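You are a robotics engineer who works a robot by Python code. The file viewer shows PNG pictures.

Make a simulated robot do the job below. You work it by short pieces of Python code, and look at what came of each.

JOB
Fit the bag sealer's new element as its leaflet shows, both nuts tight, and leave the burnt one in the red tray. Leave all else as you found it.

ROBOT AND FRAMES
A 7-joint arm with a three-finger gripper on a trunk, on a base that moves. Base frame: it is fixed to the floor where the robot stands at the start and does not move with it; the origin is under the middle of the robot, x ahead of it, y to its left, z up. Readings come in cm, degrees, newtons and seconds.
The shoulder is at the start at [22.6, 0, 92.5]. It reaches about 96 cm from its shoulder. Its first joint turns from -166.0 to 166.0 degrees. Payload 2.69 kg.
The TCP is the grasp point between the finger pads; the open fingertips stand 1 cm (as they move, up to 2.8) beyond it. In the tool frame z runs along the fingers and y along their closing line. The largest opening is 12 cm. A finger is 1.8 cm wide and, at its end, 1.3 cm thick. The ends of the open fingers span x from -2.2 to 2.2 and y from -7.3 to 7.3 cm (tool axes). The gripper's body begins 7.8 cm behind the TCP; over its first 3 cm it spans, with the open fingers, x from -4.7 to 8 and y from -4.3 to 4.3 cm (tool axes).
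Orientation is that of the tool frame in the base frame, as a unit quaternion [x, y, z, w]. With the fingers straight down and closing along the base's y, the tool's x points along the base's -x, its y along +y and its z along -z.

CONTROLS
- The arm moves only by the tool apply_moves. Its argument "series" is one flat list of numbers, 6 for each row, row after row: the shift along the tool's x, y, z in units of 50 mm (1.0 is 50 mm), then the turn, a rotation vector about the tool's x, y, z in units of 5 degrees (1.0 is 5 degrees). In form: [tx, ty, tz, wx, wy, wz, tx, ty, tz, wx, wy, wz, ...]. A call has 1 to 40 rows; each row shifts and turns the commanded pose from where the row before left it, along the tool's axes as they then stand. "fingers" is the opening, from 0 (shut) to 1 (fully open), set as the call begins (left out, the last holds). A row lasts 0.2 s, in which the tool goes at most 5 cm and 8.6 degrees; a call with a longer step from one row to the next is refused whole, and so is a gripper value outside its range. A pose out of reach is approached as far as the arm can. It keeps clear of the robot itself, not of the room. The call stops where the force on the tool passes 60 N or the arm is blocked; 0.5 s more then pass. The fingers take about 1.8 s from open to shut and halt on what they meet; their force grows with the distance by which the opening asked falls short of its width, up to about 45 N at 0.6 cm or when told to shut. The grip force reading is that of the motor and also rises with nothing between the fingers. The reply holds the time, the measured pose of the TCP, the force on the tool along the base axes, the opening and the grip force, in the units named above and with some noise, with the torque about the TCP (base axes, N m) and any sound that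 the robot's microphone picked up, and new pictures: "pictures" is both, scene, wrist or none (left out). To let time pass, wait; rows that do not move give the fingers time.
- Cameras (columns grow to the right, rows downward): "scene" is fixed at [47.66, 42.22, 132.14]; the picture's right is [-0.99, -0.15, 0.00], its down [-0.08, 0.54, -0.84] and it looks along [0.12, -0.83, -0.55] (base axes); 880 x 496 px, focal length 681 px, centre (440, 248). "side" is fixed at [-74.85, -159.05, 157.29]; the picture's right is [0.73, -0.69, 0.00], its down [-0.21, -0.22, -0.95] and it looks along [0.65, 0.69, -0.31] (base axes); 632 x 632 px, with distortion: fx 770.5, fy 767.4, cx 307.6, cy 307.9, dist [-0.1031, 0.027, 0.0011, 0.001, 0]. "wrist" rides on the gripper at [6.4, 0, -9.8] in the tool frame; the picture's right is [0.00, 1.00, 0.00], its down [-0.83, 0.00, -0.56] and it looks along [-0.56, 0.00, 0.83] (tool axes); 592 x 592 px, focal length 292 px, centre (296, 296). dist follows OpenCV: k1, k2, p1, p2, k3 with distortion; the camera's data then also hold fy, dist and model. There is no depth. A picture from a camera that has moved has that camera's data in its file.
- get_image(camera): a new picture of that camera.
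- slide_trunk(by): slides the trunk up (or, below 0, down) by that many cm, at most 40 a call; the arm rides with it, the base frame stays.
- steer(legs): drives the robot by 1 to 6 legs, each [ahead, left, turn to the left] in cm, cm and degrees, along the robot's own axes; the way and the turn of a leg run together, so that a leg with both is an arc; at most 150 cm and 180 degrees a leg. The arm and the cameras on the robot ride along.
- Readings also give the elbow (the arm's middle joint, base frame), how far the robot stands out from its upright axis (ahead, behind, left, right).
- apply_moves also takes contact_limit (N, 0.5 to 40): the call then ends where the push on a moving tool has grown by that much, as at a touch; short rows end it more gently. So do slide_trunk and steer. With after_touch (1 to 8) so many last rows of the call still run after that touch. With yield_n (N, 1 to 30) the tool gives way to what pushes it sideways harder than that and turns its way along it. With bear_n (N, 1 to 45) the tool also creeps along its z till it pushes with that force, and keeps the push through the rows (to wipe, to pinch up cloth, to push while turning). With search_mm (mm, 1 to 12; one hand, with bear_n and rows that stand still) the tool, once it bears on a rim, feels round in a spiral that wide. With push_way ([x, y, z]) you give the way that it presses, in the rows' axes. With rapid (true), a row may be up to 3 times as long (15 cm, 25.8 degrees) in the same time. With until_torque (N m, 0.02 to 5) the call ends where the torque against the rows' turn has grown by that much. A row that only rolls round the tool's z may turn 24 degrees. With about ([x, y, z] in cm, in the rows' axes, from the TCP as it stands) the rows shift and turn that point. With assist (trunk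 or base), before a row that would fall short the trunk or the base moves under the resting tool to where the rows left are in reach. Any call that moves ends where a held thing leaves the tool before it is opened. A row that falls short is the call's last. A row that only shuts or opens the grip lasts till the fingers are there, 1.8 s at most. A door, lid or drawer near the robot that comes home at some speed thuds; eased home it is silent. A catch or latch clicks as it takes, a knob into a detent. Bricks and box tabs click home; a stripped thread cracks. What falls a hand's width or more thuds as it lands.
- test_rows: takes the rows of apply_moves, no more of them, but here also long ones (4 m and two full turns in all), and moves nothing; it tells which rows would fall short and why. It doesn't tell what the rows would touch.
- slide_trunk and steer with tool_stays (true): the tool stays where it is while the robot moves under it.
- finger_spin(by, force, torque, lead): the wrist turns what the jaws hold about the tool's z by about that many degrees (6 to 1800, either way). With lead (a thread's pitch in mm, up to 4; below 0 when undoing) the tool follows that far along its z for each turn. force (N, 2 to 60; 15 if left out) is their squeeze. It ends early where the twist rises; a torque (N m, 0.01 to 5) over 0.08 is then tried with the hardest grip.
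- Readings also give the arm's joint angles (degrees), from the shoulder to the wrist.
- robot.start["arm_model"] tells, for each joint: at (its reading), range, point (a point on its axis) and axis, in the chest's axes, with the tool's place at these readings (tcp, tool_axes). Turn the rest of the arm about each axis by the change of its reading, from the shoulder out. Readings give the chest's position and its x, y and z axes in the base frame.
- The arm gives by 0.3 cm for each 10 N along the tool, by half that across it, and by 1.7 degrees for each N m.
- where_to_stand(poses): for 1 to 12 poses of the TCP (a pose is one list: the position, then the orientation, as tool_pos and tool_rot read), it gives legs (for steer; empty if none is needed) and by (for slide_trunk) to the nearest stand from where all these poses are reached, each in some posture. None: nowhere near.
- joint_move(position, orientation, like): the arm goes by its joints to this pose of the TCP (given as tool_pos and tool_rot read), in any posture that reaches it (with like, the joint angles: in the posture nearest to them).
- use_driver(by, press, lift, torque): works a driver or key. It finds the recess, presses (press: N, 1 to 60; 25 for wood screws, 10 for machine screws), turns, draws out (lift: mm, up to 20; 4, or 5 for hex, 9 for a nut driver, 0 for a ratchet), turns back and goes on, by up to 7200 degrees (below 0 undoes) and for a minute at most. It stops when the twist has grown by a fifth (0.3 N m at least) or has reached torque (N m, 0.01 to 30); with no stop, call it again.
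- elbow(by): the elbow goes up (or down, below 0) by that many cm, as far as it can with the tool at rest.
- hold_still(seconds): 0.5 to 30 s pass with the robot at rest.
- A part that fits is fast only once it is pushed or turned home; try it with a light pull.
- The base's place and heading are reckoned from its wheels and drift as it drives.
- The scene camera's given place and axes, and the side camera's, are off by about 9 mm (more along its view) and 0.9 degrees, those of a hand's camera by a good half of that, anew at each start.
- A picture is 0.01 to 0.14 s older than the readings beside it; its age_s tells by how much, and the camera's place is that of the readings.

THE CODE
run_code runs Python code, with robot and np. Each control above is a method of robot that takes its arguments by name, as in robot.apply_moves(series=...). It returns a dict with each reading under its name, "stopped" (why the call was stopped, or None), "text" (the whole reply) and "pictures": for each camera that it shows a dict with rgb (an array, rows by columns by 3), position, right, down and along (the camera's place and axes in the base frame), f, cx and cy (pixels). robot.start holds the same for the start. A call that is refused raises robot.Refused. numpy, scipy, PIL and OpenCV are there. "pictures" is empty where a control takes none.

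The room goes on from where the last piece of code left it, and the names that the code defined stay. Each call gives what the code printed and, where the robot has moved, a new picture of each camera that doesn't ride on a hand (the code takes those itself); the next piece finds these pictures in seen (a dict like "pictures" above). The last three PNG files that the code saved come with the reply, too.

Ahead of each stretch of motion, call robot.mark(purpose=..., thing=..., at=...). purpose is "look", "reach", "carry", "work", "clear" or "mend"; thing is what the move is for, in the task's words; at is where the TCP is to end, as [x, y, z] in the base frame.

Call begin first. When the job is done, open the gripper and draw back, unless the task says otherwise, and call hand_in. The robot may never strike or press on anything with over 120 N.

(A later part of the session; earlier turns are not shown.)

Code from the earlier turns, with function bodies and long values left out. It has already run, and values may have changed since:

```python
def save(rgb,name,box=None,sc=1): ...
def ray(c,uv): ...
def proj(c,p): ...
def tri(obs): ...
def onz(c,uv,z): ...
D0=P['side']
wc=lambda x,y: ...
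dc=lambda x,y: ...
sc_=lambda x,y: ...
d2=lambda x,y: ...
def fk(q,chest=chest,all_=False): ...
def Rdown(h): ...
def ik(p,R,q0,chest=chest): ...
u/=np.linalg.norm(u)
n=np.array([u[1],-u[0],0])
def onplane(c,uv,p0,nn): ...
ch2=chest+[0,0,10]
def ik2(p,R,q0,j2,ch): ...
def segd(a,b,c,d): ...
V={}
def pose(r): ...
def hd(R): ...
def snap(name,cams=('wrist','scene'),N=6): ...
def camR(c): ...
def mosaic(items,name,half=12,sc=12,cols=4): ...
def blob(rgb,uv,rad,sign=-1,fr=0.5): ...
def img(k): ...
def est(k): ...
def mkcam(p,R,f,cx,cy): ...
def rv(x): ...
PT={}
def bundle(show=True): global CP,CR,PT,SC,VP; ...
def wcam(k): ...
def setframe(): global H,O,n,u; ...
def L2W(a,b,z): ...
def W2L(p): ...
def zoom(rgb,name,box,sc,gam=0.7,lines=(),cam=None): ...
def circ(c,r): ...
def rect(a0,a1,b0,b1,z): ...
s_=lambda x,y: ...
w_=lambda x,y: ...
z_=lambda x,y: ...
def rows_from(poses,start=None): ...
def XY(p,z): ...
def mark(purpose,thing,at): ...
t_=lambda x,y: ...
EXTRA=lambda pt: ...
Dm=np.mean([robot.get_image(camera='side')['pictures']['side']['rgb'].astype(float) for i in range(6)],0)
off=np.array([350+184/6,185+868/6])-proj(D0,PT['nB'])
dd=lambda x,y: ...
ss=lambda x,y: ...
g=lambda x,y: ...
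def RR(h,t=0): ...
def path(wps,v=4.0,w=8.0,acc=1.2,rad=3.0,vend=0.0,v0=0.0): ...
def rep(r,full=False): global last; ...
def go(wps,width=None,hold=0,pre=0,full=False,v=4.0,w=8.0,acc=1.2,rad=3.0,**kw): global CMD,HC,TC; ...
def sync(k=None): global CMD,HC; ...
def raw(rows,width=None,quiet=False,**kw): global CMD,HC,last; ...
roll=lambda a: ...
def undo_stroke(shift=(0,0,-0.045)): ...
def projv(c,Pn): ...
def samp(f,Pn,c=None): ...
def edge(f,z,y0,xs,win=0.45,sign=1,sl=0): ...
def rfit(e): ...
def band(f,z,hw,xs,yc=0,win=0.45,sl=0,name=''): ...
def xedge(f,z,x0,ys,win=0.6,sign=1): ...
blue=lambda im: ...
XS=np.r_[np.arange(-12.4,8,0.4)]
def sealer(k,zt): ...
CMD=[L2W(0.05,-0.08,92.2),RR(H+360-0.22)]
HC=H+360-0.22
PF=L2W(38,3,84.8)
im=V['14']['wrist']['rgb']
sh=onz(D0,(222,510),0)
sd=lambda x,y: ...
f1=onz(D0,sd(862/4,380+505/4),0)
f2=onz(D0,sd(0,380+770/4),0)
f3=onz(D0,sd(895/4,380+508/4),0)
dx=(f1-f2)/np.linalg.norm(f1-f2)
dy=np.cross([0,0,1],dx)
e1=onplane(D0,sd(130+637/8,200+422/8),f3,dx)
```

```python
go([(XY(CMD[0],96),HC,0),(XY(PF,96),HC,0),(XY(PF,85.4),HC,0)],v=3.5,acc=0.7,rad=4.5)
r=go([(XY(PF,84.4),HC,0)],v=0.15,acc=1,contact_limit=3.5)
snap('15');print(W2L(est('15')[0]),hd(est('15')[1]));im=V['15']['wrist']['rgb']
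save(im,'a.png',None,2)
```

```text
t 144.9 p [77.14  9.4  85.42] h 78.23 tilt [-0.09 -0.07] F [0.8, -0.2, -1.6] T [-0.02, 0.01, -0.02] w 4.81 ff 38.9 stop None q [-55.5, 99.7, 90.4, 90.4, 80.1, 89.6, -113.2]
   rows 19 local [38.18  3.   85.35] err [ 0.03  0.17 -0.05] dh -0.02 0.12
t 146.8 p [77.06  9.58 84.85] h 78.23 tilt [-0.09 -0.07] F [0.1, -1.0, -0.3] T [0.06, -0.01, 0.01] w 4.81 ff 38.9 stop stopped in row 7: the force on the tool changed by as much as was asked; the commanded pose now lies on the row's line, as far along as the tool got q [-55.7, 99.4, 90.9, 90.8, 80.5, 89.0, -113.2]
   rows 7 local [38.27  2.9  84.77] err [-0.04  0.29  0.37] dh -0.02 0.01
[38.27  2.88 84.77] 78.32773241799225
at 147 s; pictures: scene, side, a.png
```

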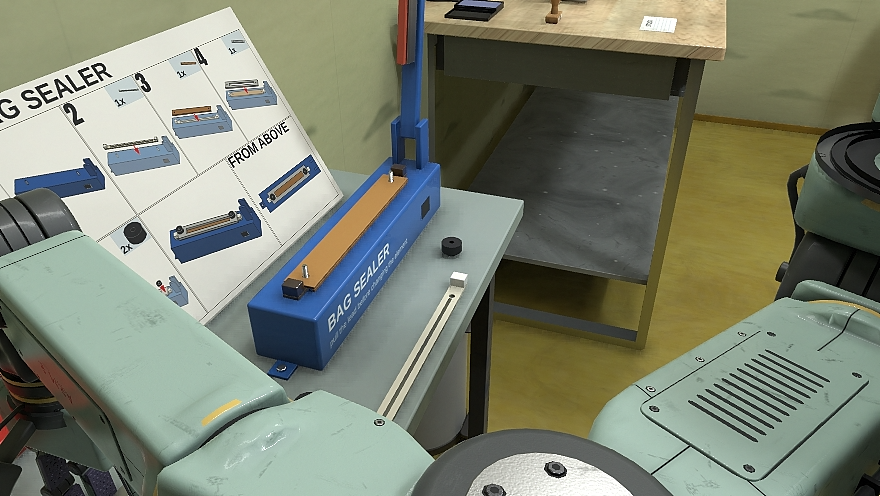

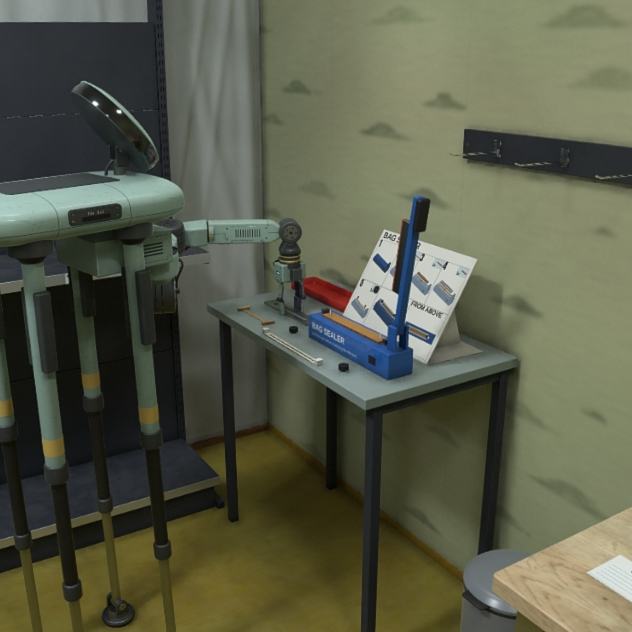

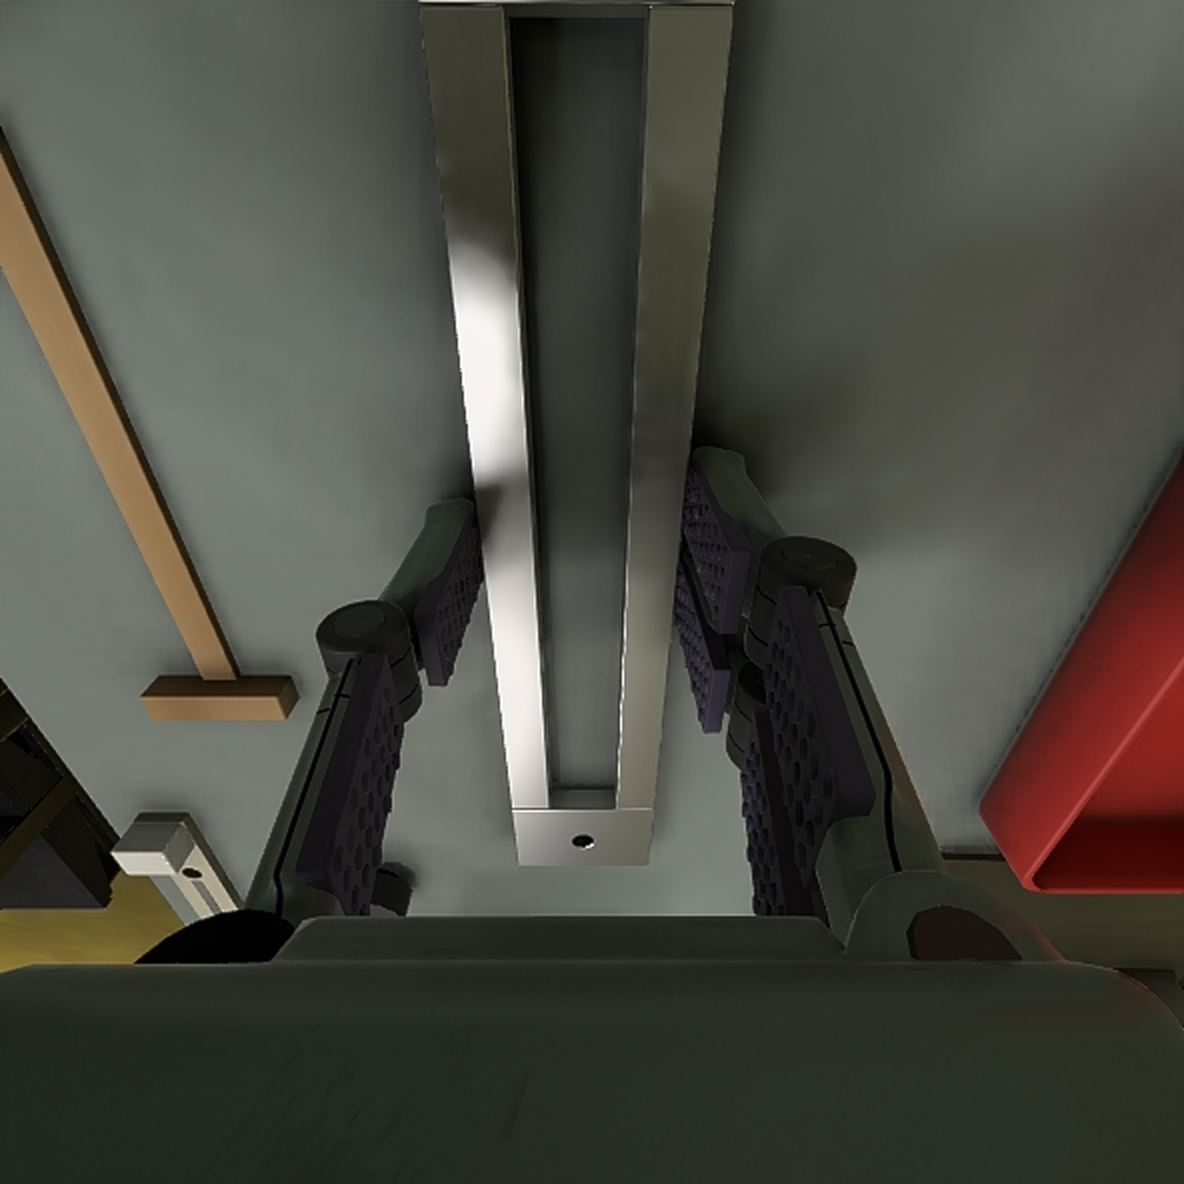

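```python
c=wcam('15');c2=wcam('2');S15=V['15']['scene']['rgb']
r_=lambda x,y:(330+x/10,330+y/10)
for nm,a,b in [('rest near/back (a lo,b hi)',(287,720),(300,200)),('a lo b lo',(152,720),(606,186)),('a hi b hi',(280,697),(298,262)),('a hi b lo',(140,697),(604,245))]:
    p,e=tri([(c,np.array(a)/2),(c2,r_(*b))]);print(nm,W2L(p),e)
print('rest foot',W2L(onz(c,(292/2,676/2),81.95)),W2L(onz(c,(158/2,676/2),81.95)))
for z in (82.7,82.95): print([W2L(onz(c2,r_(*b),z)) for b in [(230,938),(480,928),(230,980),(480,970)]])
print('tray corner',[ (W2L(x) if i==0 else x) for i,x in enumerate(tri([(c,(1027/2,888/2)),(SC,(82,368))]))],W2L(onz(c,(980/2,806/2),81.95)))
print('tray far',[W2L(onz(D0,sd(*dc(*a)),85)) for a in [(368,410),(462,390)]],W2L(onz(wcam('1'),(1110/2,873/2),85)))
zoom(S15,'a.png',(270,245,340,305),16,lines=[rect(-12.7,12.7,-1.7,1.7,89.5),circ(XY(PT['nA'],91),.3)],cam=SC)
zoom(S15,'b.png',(365,155,425,205),18,lines=[rect(-12.7,12.7,-1.7,1.7,89.5),circ(XY(PT['nB'],91),.3)],cam=SC)
zoom(V['11']['wrist']['rgb'],'c.png',(480,380,592,492),9)
```

```text
rest near/back (a lo,b hi) [32.53 -5.91 82.78] [0.04, 0.04]
a lo b lo [32.54 -9.86 82.77] [0.0, 0.0]
a hi b hi [33.52 -5.86 82.85] [0.11, 0.11]
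a hi b lo [33.49 -9.87 82.81] [0.08, 0.08]
rest foot [33.52 -5.79 81.95] [33.53 -9.77 81.95]
[array([48.77, -5.88, 82.7 ]), array([48.74, -9.85, 82.7 ]), array([49.93, -5.94, 82.7 ]), array([49.89, -9.96, 82.7 ])]
[array([48.38, -5.82, 82.95]), array([48.35, -9.75, 82.95]), array([49.52, -5.88, 82.95]), array([49.49, -9.86, 82.95])]
tray corner [array([26.44, 17.44, 84.45]), [0.01, 0.01]] [27.32 16.94 81.95]
tray far [array([58.5, 15.4, 85. ]), array([59.59, 25.52, 85.  ])] [61.06 17.1  85.  ]
at 147 s; pictures: a.png, b.png, c.png
```

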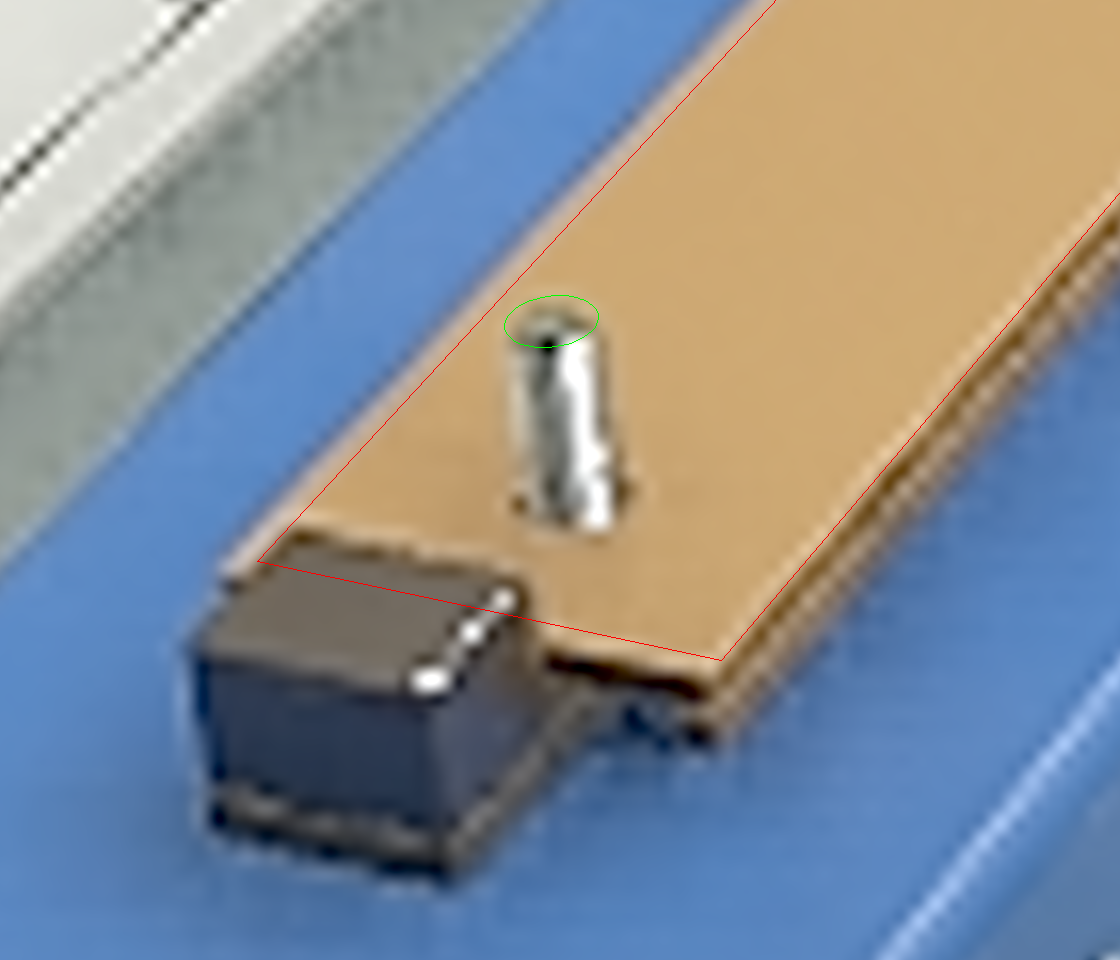

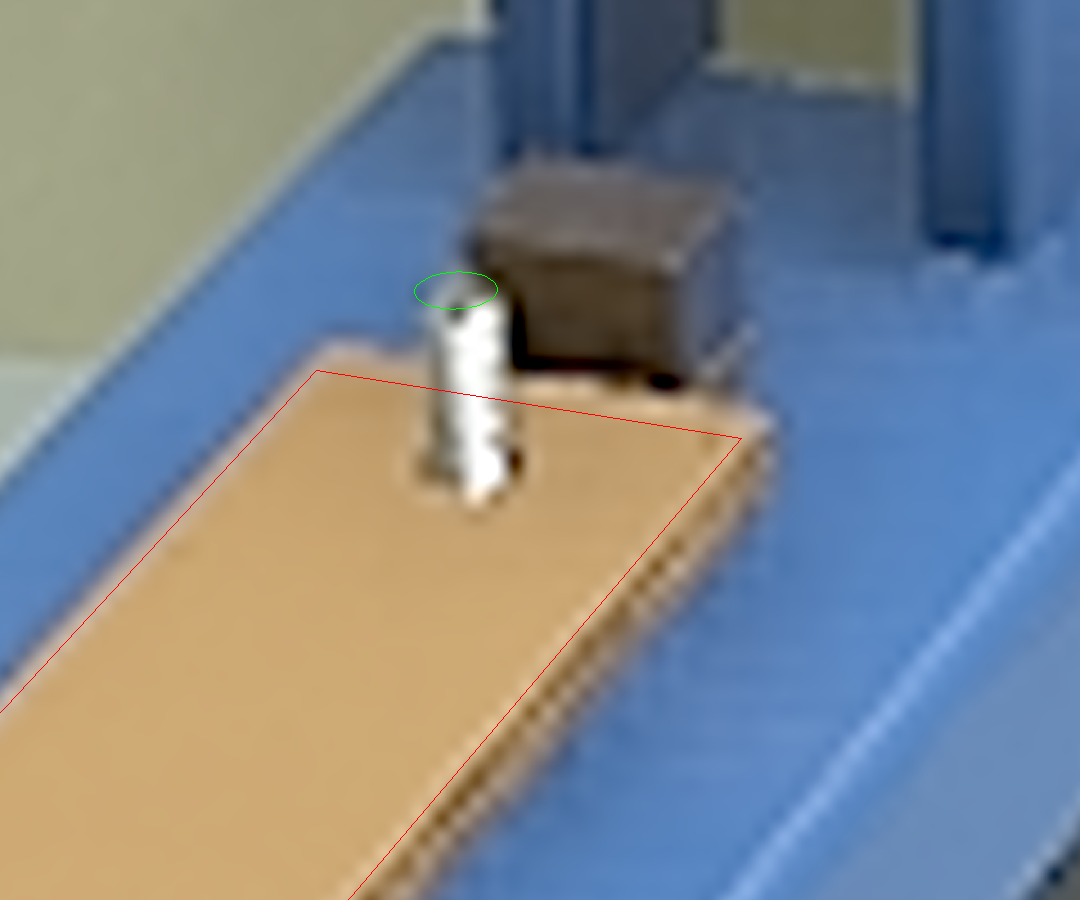

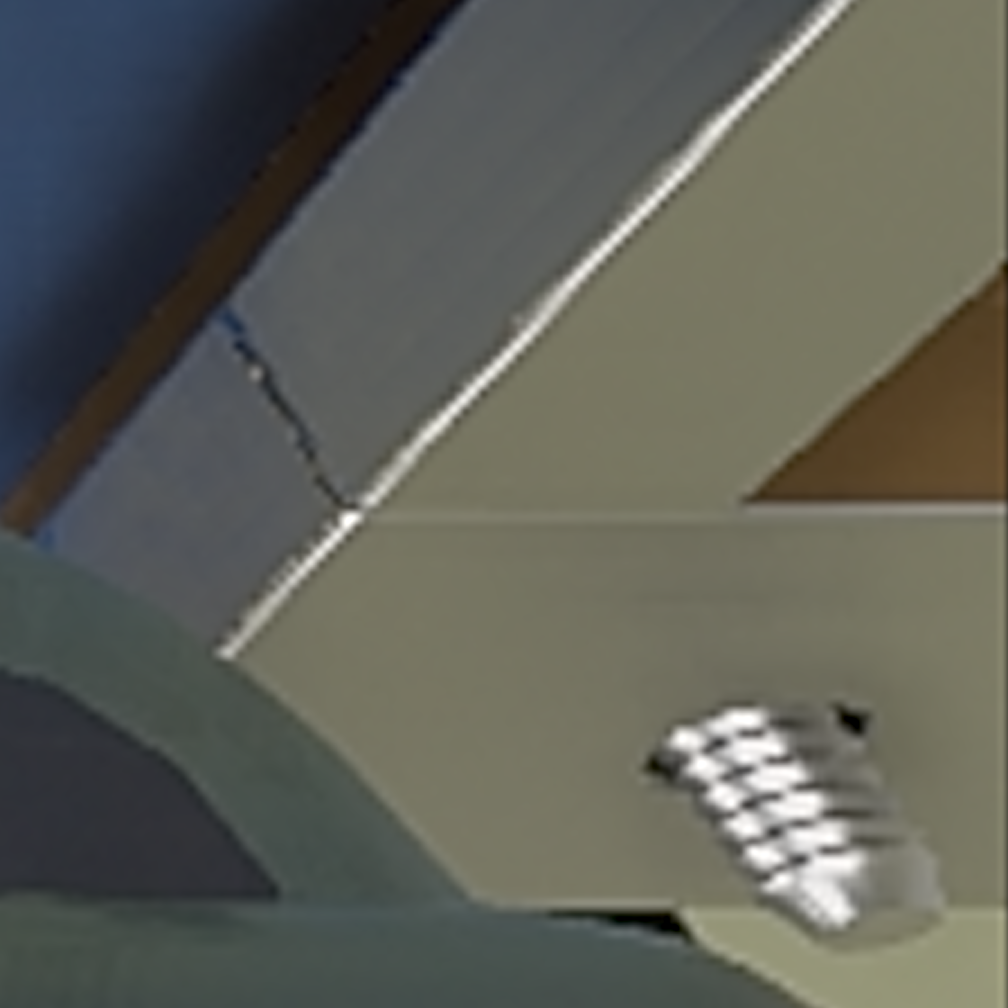

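```python
FRAME_PARK=est('15')[0].copy()
CMD[0]=CMD[0]+np.array([0,0.2,0])
mark('clear','frame',XY(CMD[0],95))
go([],width=6.0,pre=1)
GS=L2W(0.1,-0.07,91.8)
mark('reach','brown cover strip',GS)
go([(XY(CMD[0],95.3),HC,0),(XY(GS,95.3),HC,0),(XY(GS,92.25),H+360,0)],width=5.6,v=3.5,acc=0.7,rad=3.5,hold=1)
snap('16');print(W2L(est('16')[0]),hd(est('16')[1]));im=V['16']['wrist']['rgb']
bs=band(-blue(im),92.25-89.53,1.8,XS,name='strip');sealer('16',92.25);print(xedge(-blue(im),2.72,-13,[-1.5,-1.3,1.3,1.5]))
save(im,'a.png',None,2)
```

```text
t 147.3 p [77.06  9.59 84.85] h 78.23 tilt [-0.09 -0.07] F [1.0, -0.2, 0.8] T [-0.01, 0.03, -0.01] w 6.04 ff 0.0 stop None q [-55.7, 99.4, 90.9, 90.9, 80.6, 89.0, -113.3]
    mean force [0.33, 0.05, 0.11]
   rows 1 local [38.27  2.9  84.77] err [-0.05  0.08 -0.01] dh -0.02 0.01
t 151.7 p [ 66.35 -27.23  92.31] h 78.23 tilt [-0.09 -0.07] F [0.1, -0.3, -0.1] T [0.02, -0.01, 0.02] w 5.61 ff 0.2 stop None q [-18.4, 111.0, 89.2, 96.3, 69.0, 88.5, -156.0]
   rows 21 local [ 0.08 -0.17 92.26] err [-0.1   0.    0.01] dh -0.24 -0.24
[ 0.11 -0.21 92.26] 78.28141951505515
strip y0 0.083 yaw 0.03 | yB 0.076 yA 0.090 | width 3.578 dwidth/dx -0.0006 | res 0.003 0.003
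sealer y0 0.074 yaw 0.10 | yB 0.055 yA 0.094 | width 7.696 dwidth/dx 0.0013 | res 0.004 0.005
   cheek x -17.113
-13.1
at 152 s; pictures: scene, side, a.png
```

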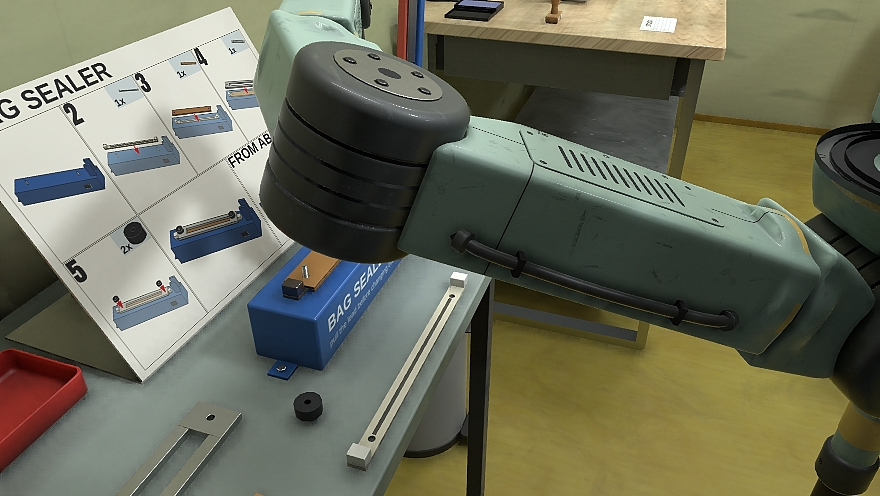

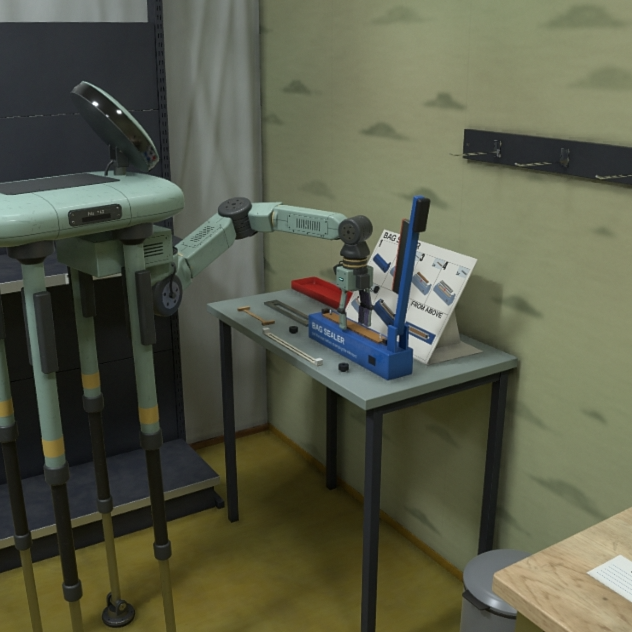

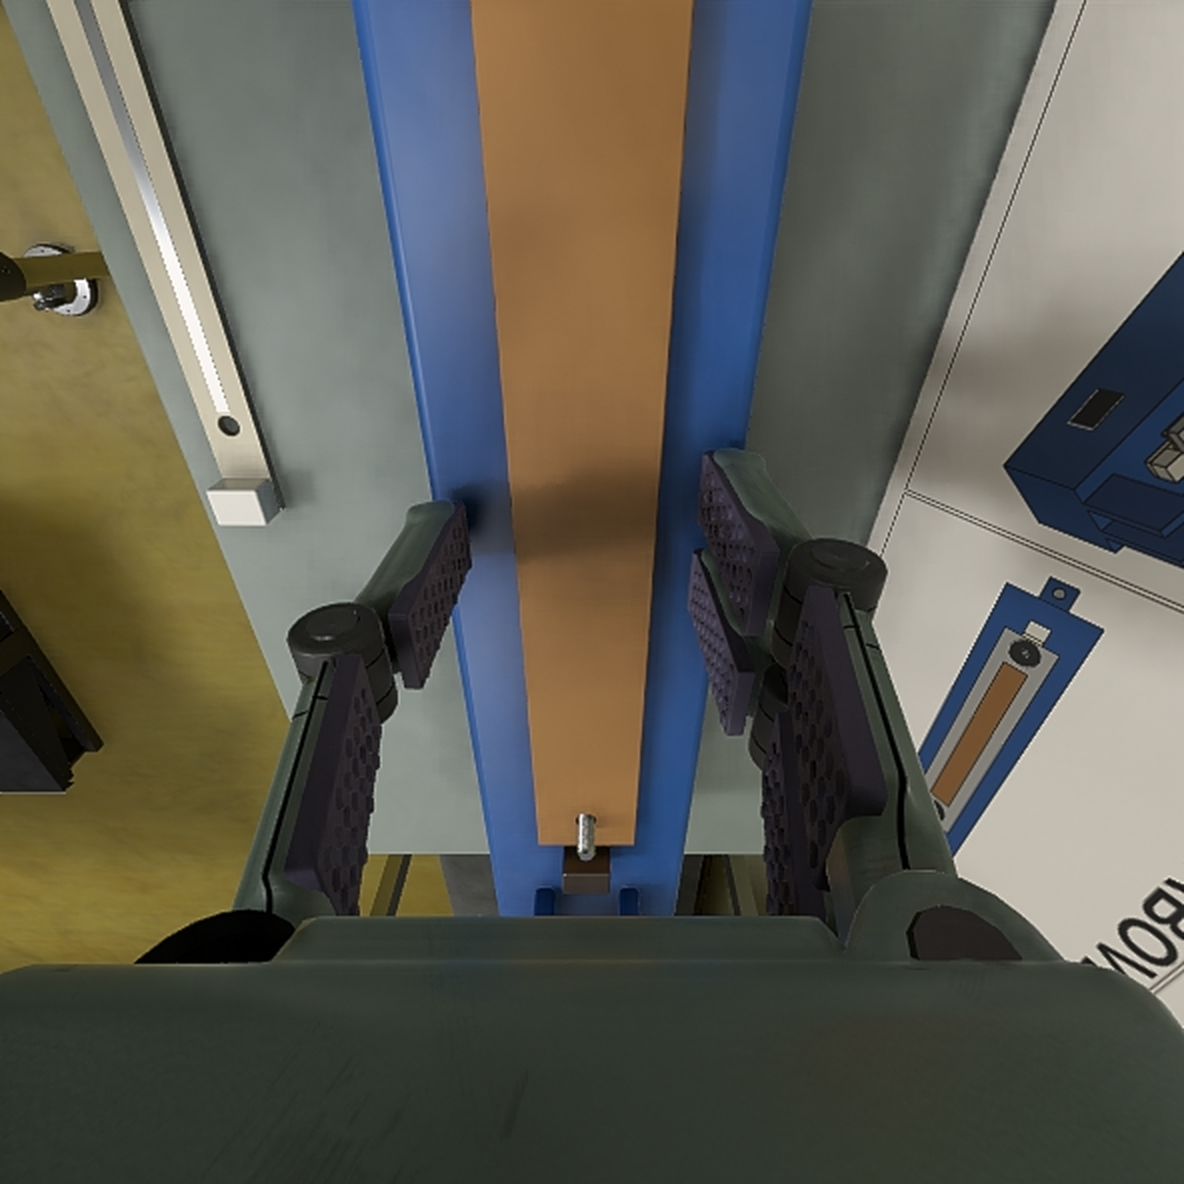

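```python
r=go([(XY(CMD[0]+n*0.1-u*0.08,91.45),HC,0)],width=4.6,v=0.15,acc=1,contact_limit=3)
print(r['stopped'])
r=go([],width=3.2,pre=1,hold=1)
snap('17');zt=est('17')[0][2];print(W2L(est('17')[0]));im=V['17']['wrist']['rgb']
XS3=np.r_[np.arange(-12.4,-7,.4),np.arange(3,8,.4)]
band(-blue(im),2.2,1.8,XS3,name='strip');sealer('17',91.73);print(xedge(-blue(im),2.2,-13,[-1.5,-1.3,1.3,1.5]))
save(im,'a.png',None,2)
```

```text
t 153.4 p [ 66.56 -27.19  91.71] h 78.23 tilt [0. 0.] F [-0.2, 0.2, -0.1] T [0.01, -0.02, 0.02] w 4.51 ff 0.1 stop stopped in row 6: the force on the tool changed by as much as was asked; the commanded pose now lies on the row's line, as far along as the tool got q [-18.4, 110.7, 89.6, 96.4, 69.3, 88.1, -156.0]
   rows 6 local [ 0.14 -0.04 91.74] err [-0.04  0.13  0.29] dh -0.24 -0.20
stopped in row 6: the force on the tool changed by as much as was asked; the commanded pose now lies on the row's line, as far along as the tool got
t 154.4 p [ 66.56 -27.19  91.74] h 78.23 tilt [0. 0.] F [0.0, -0.1, 0.6] T [0.04, -0.01, -0.01] w 3.61 ff 25.4 stop None q [-18.4, 110.8, 89.6, 96.4, 69.3, 88.1, -156.0]
    mean force [0.07, -0.28, 0.41]
   rows 2 local [ 0.14 -0.03 91.79] err [-0.03  0.13  0.05] dh -0.24 -0.20
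[ 0.15 -0.07 91.83]
strip y0 -0.010 yaw 0.03 | yB -0.015 yA -0.005 | width 3.557 dwidth/dx -0.0008 | res 0.002 0.003
sealer y0 0.003 yaw 0.08 | yB -0.012 yA 0.018 | width 7.643 dwidth/dx 0.0011 | res 0.004 0.005
   cheek x -17.067
-12.96
at 154 s; pictures: scene, side, a.png
```

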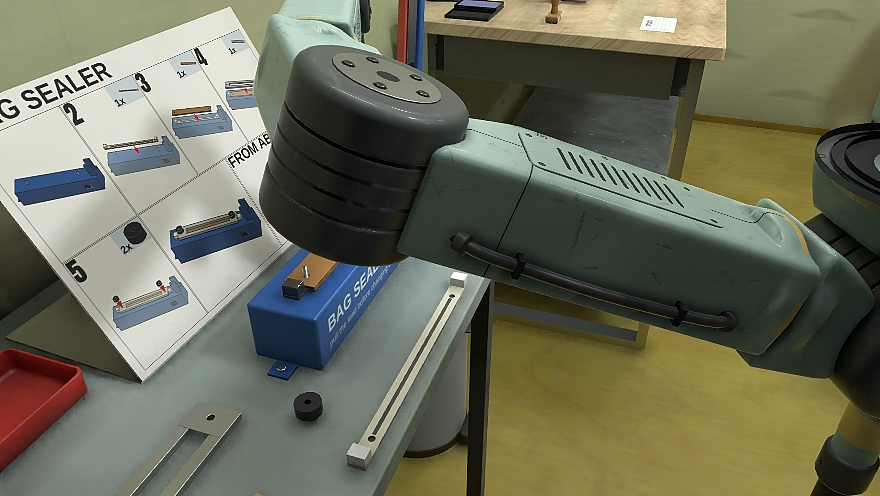

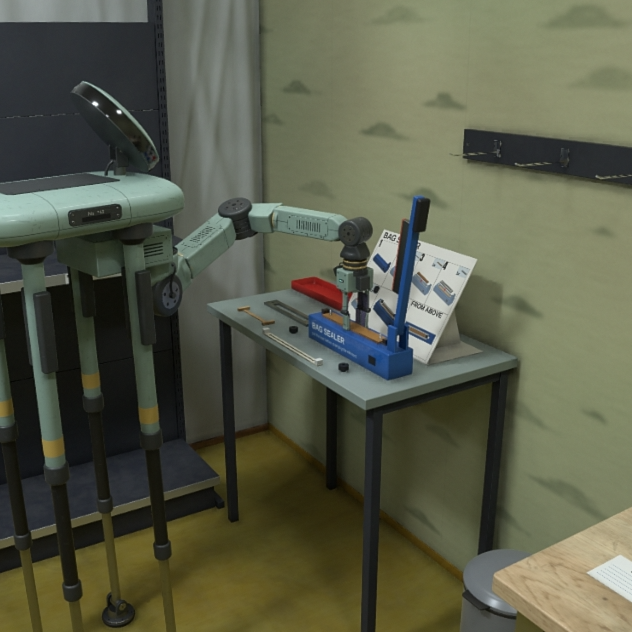

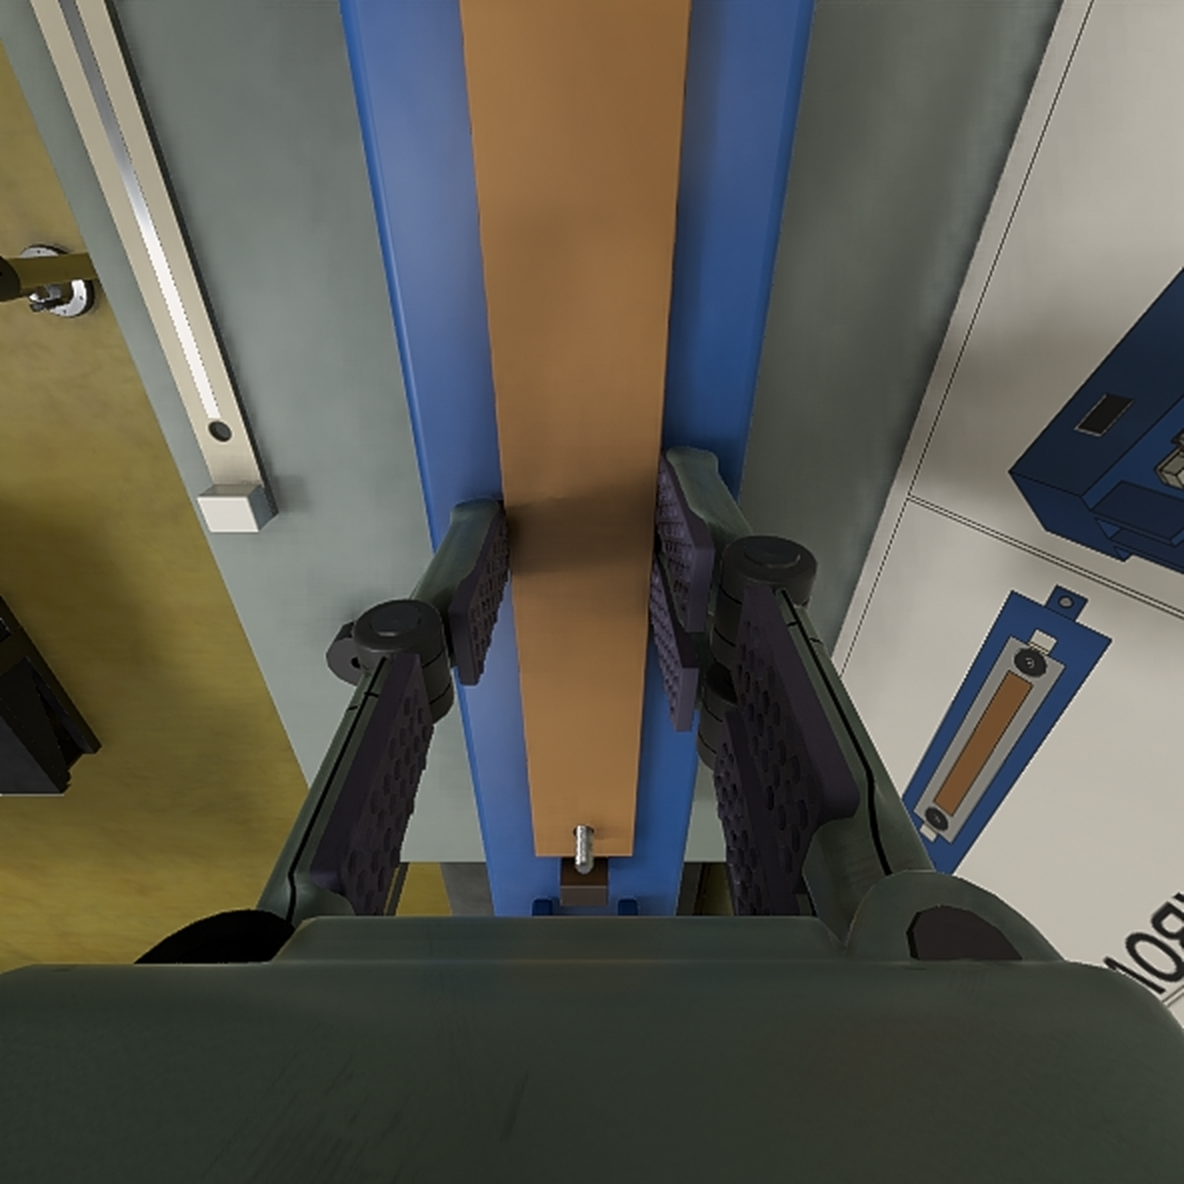

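```python
PS=L2W(41.05,-7.85,85.6)
mark('carry','brown cover strip',PS)
r=go([(CMD[0]+[0,0,2.3],HC,0)],v=0.5,acc=0.3,contact_limit=6)
snap('18');print(W2L(est('18')[0]));im=V['18']['wrist']['rgb']
b=band(-blue(im),2.2,1.8,XS3,name='strip');sealer('18',94.0);print(xedge(-blue(im),2.2,-13,[-1.0,-0.8,0.8,1.0]))
assert not r['stopped'] and abs(b[2]-3.557)<0.06 and abs(b[3])<0.006
go([(XY(CMD[0],96),HC,0),(XY(PS,96),HC,0),(XY(PS,86.1),HC,0)],v=3.5,acc=0.7,rad=4.5,hold=1)
snap('19');print(W2L(est('19')[0]),hd(est('19')[1]));c=wcam('19')
zoom(c['rgb'],'a.png',(0,0,592,592),2,lines=[rect(32.53,33.5,-9.87,-5.88,82.78),rect(48.6,49.6,-9.87,-5.88,82.78)],cam=c)
zoom(im,'b.png',(220,370,370,465),8)
zoom(V['18']['scene']['rgb'],'c.png',(270,230,340,305),14)
```

```text
t 156.1 p [ 66.61 -27.35  93.99] h 78.14 tilt [0. 0.] F [0.3, -0.2, -0.7] T [-0.03, 0.02, -0.01] w 3.61 ff 25.5 stop None q [-18.2, 112.2, 88.1, 95.0, 67.7, 89.8, -155.3]
   rows 7 local [ 0.    0.01 93.95] err [-0.02 -0.01 -0.09] dh -0.33 -0.32
[ 0.09 -0.02 93.96]
strip y0 -0.009 yaw 0.03 | yB -0.015 yA -0.004 | width 3.557 dwidth/dx -0.0008 | res 0.003 0.003
sealer y0 -0.035 yaw 0.06 | yB -0.047 yA -0.024 | width 7.783 dwidth/dx 0.0014 | res 0.004 0.007
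   cheek x -17.593
-12.965
t 160.4 p [67.08 14.51 86.02] h 78.14 tilt [0. 0.] F [0.2, 0.2, -0.5] T [-0.01, 0.01, 0.02] w 3.61 ff 25.5 stop None q [-73.3, 98.9, 85.9, 109.3, 80.2, 90.9, -114.6]
   rows 21 local [41.11 -7.76 85.97] err [ 0.1   0.04 -0.13] dh -0.33 -0.27
[41.12 -7.75 85.99] 78.26262147825831
at 160 s; pictures: scene, side, a.png, b.png, c.png
```

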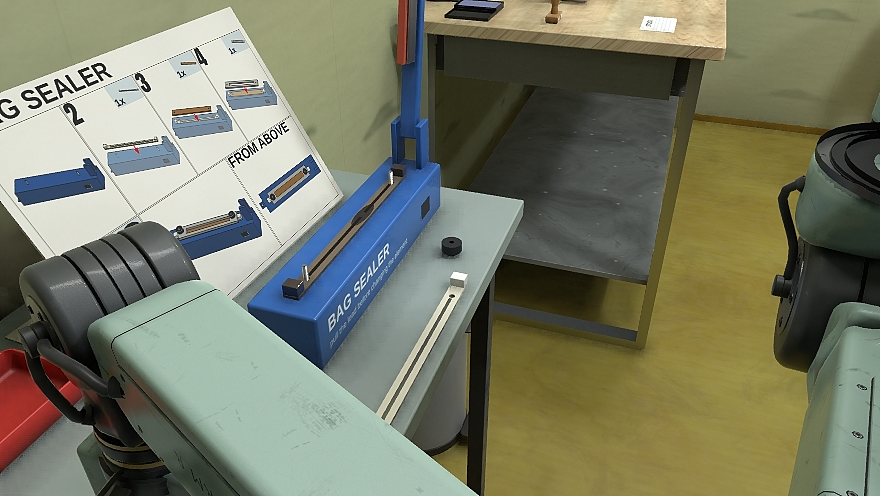

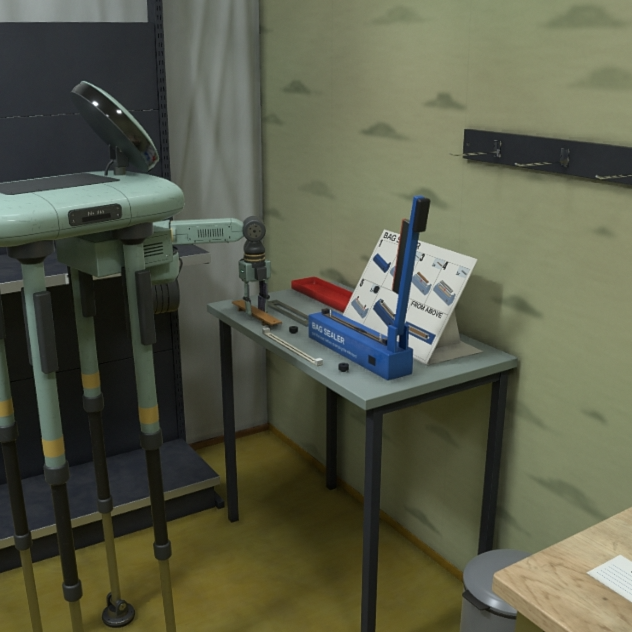

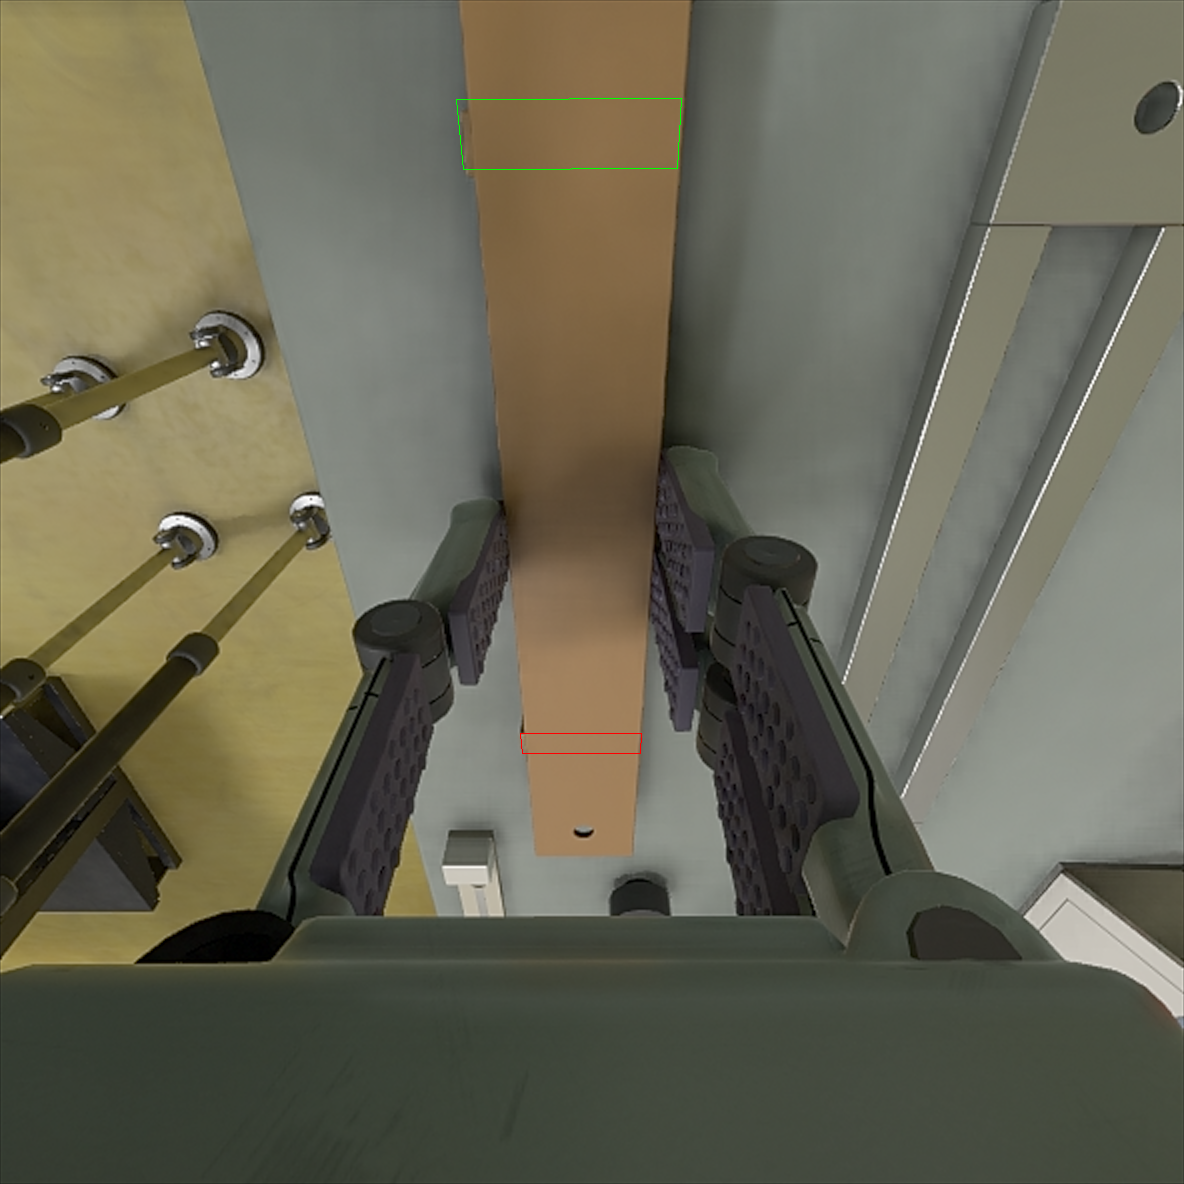

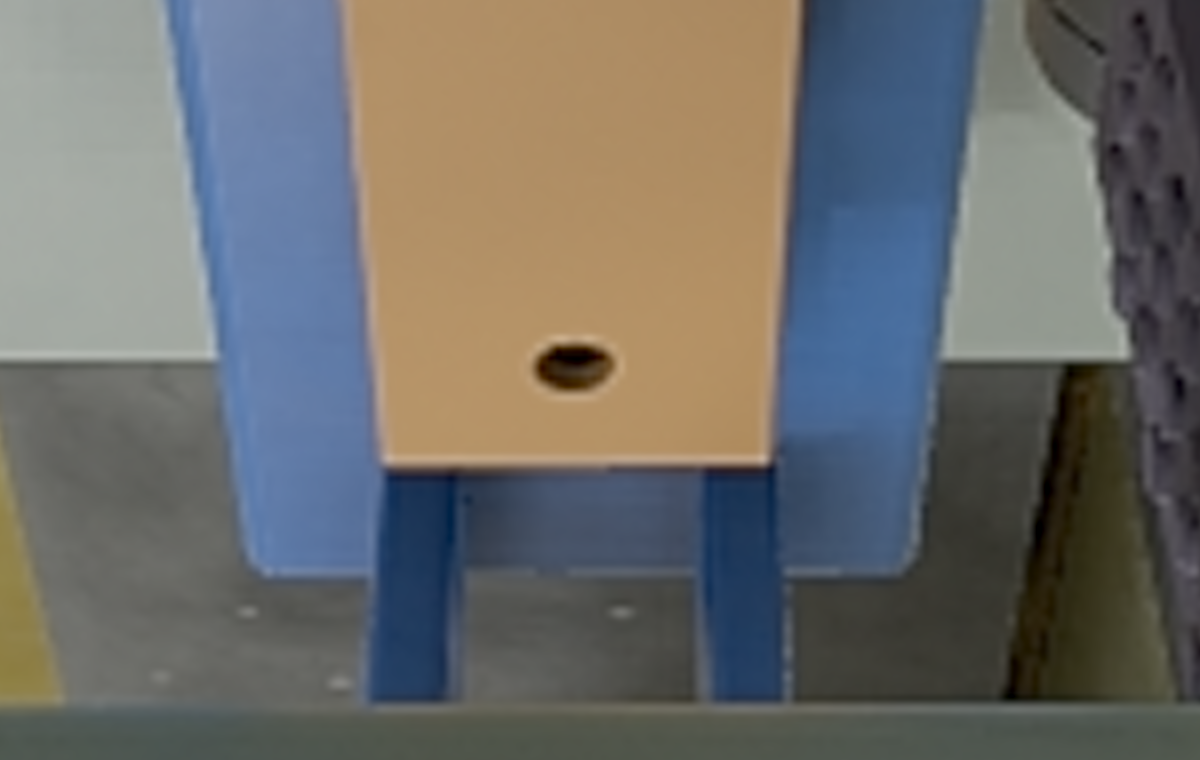

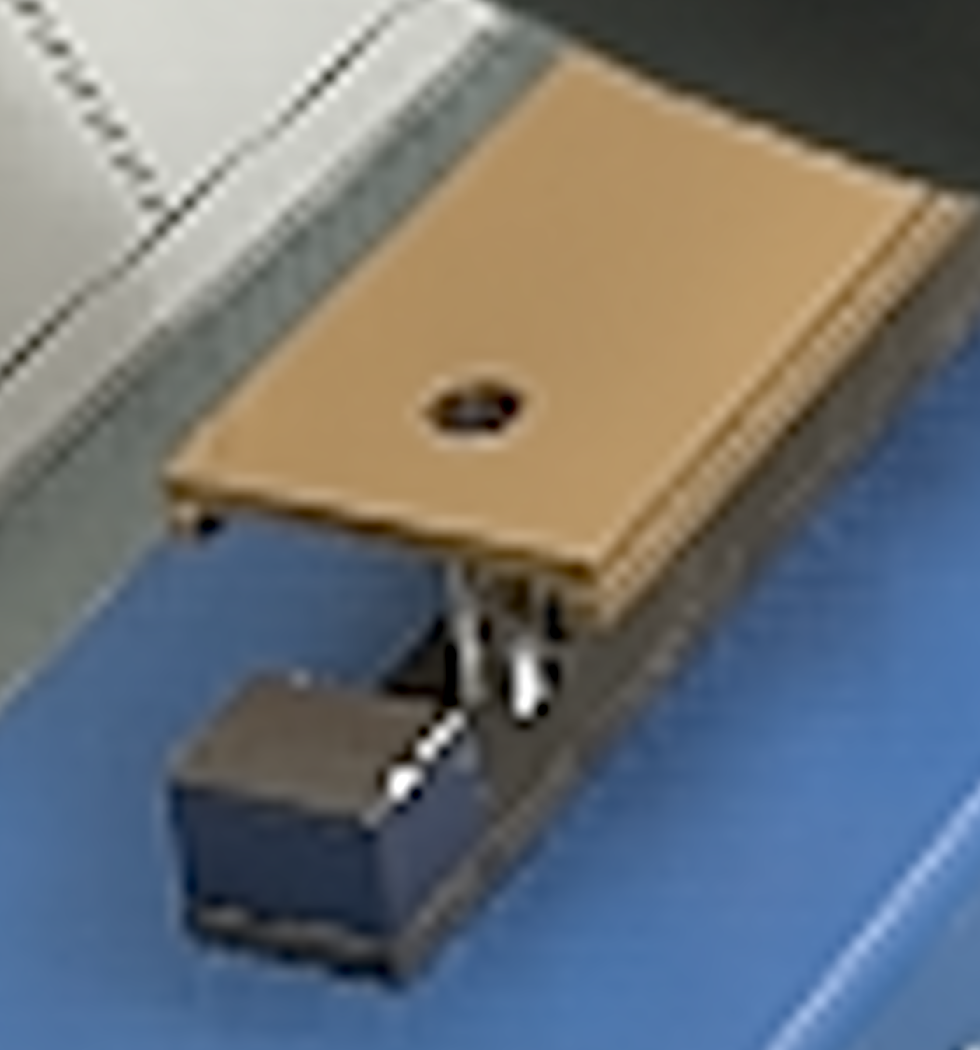

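```python
r=go([(XY(CMD[0]-n*0.08,85.25),HC,0)],v=0.15,acc=1,contact_limit=2.5)
snap('20');print(W2L(est('20')[0]),hd(est('20')[1]));c=wcam('20');im=c['rgb']
band(-blue(im),2.2,1.8,XS3,name='strip')
save(im,'a.png',None,2)
zoom(V['20']['scene']['rgb'],'b.png',(270,155,420,305),8)
```

```text
t 161.7 p [67.17 14.56 85.84] h 78.23 tilt [0. 0.] F [-0.5, -0.8, 1.0] T [-0.04, -0.02, 0.02] w 3.61 ff 25.2 stop stopped in row 4: the force on the tool changed by as much as was asked; the commanded pose now lies on the row's line, as far along as the tool got q [-73.4, 98.8, 86.1, 109.4, 80.4, 90.7, -114.6]
   rows 6 local [41.17 -7.75 85.78] err [0.2  0.08 0.53] dh -0.24 -0.23
[41.17 -7.77 85.78] 78.29890992722072
strip y0 -0.011 yaw 0.03 | yB -0.017 yA -0.005 | width 3.552 dwidth/dx 0.0007 | res 0.006 0.007
at 162 s; pictures: scene, side, a.png, b.png
```

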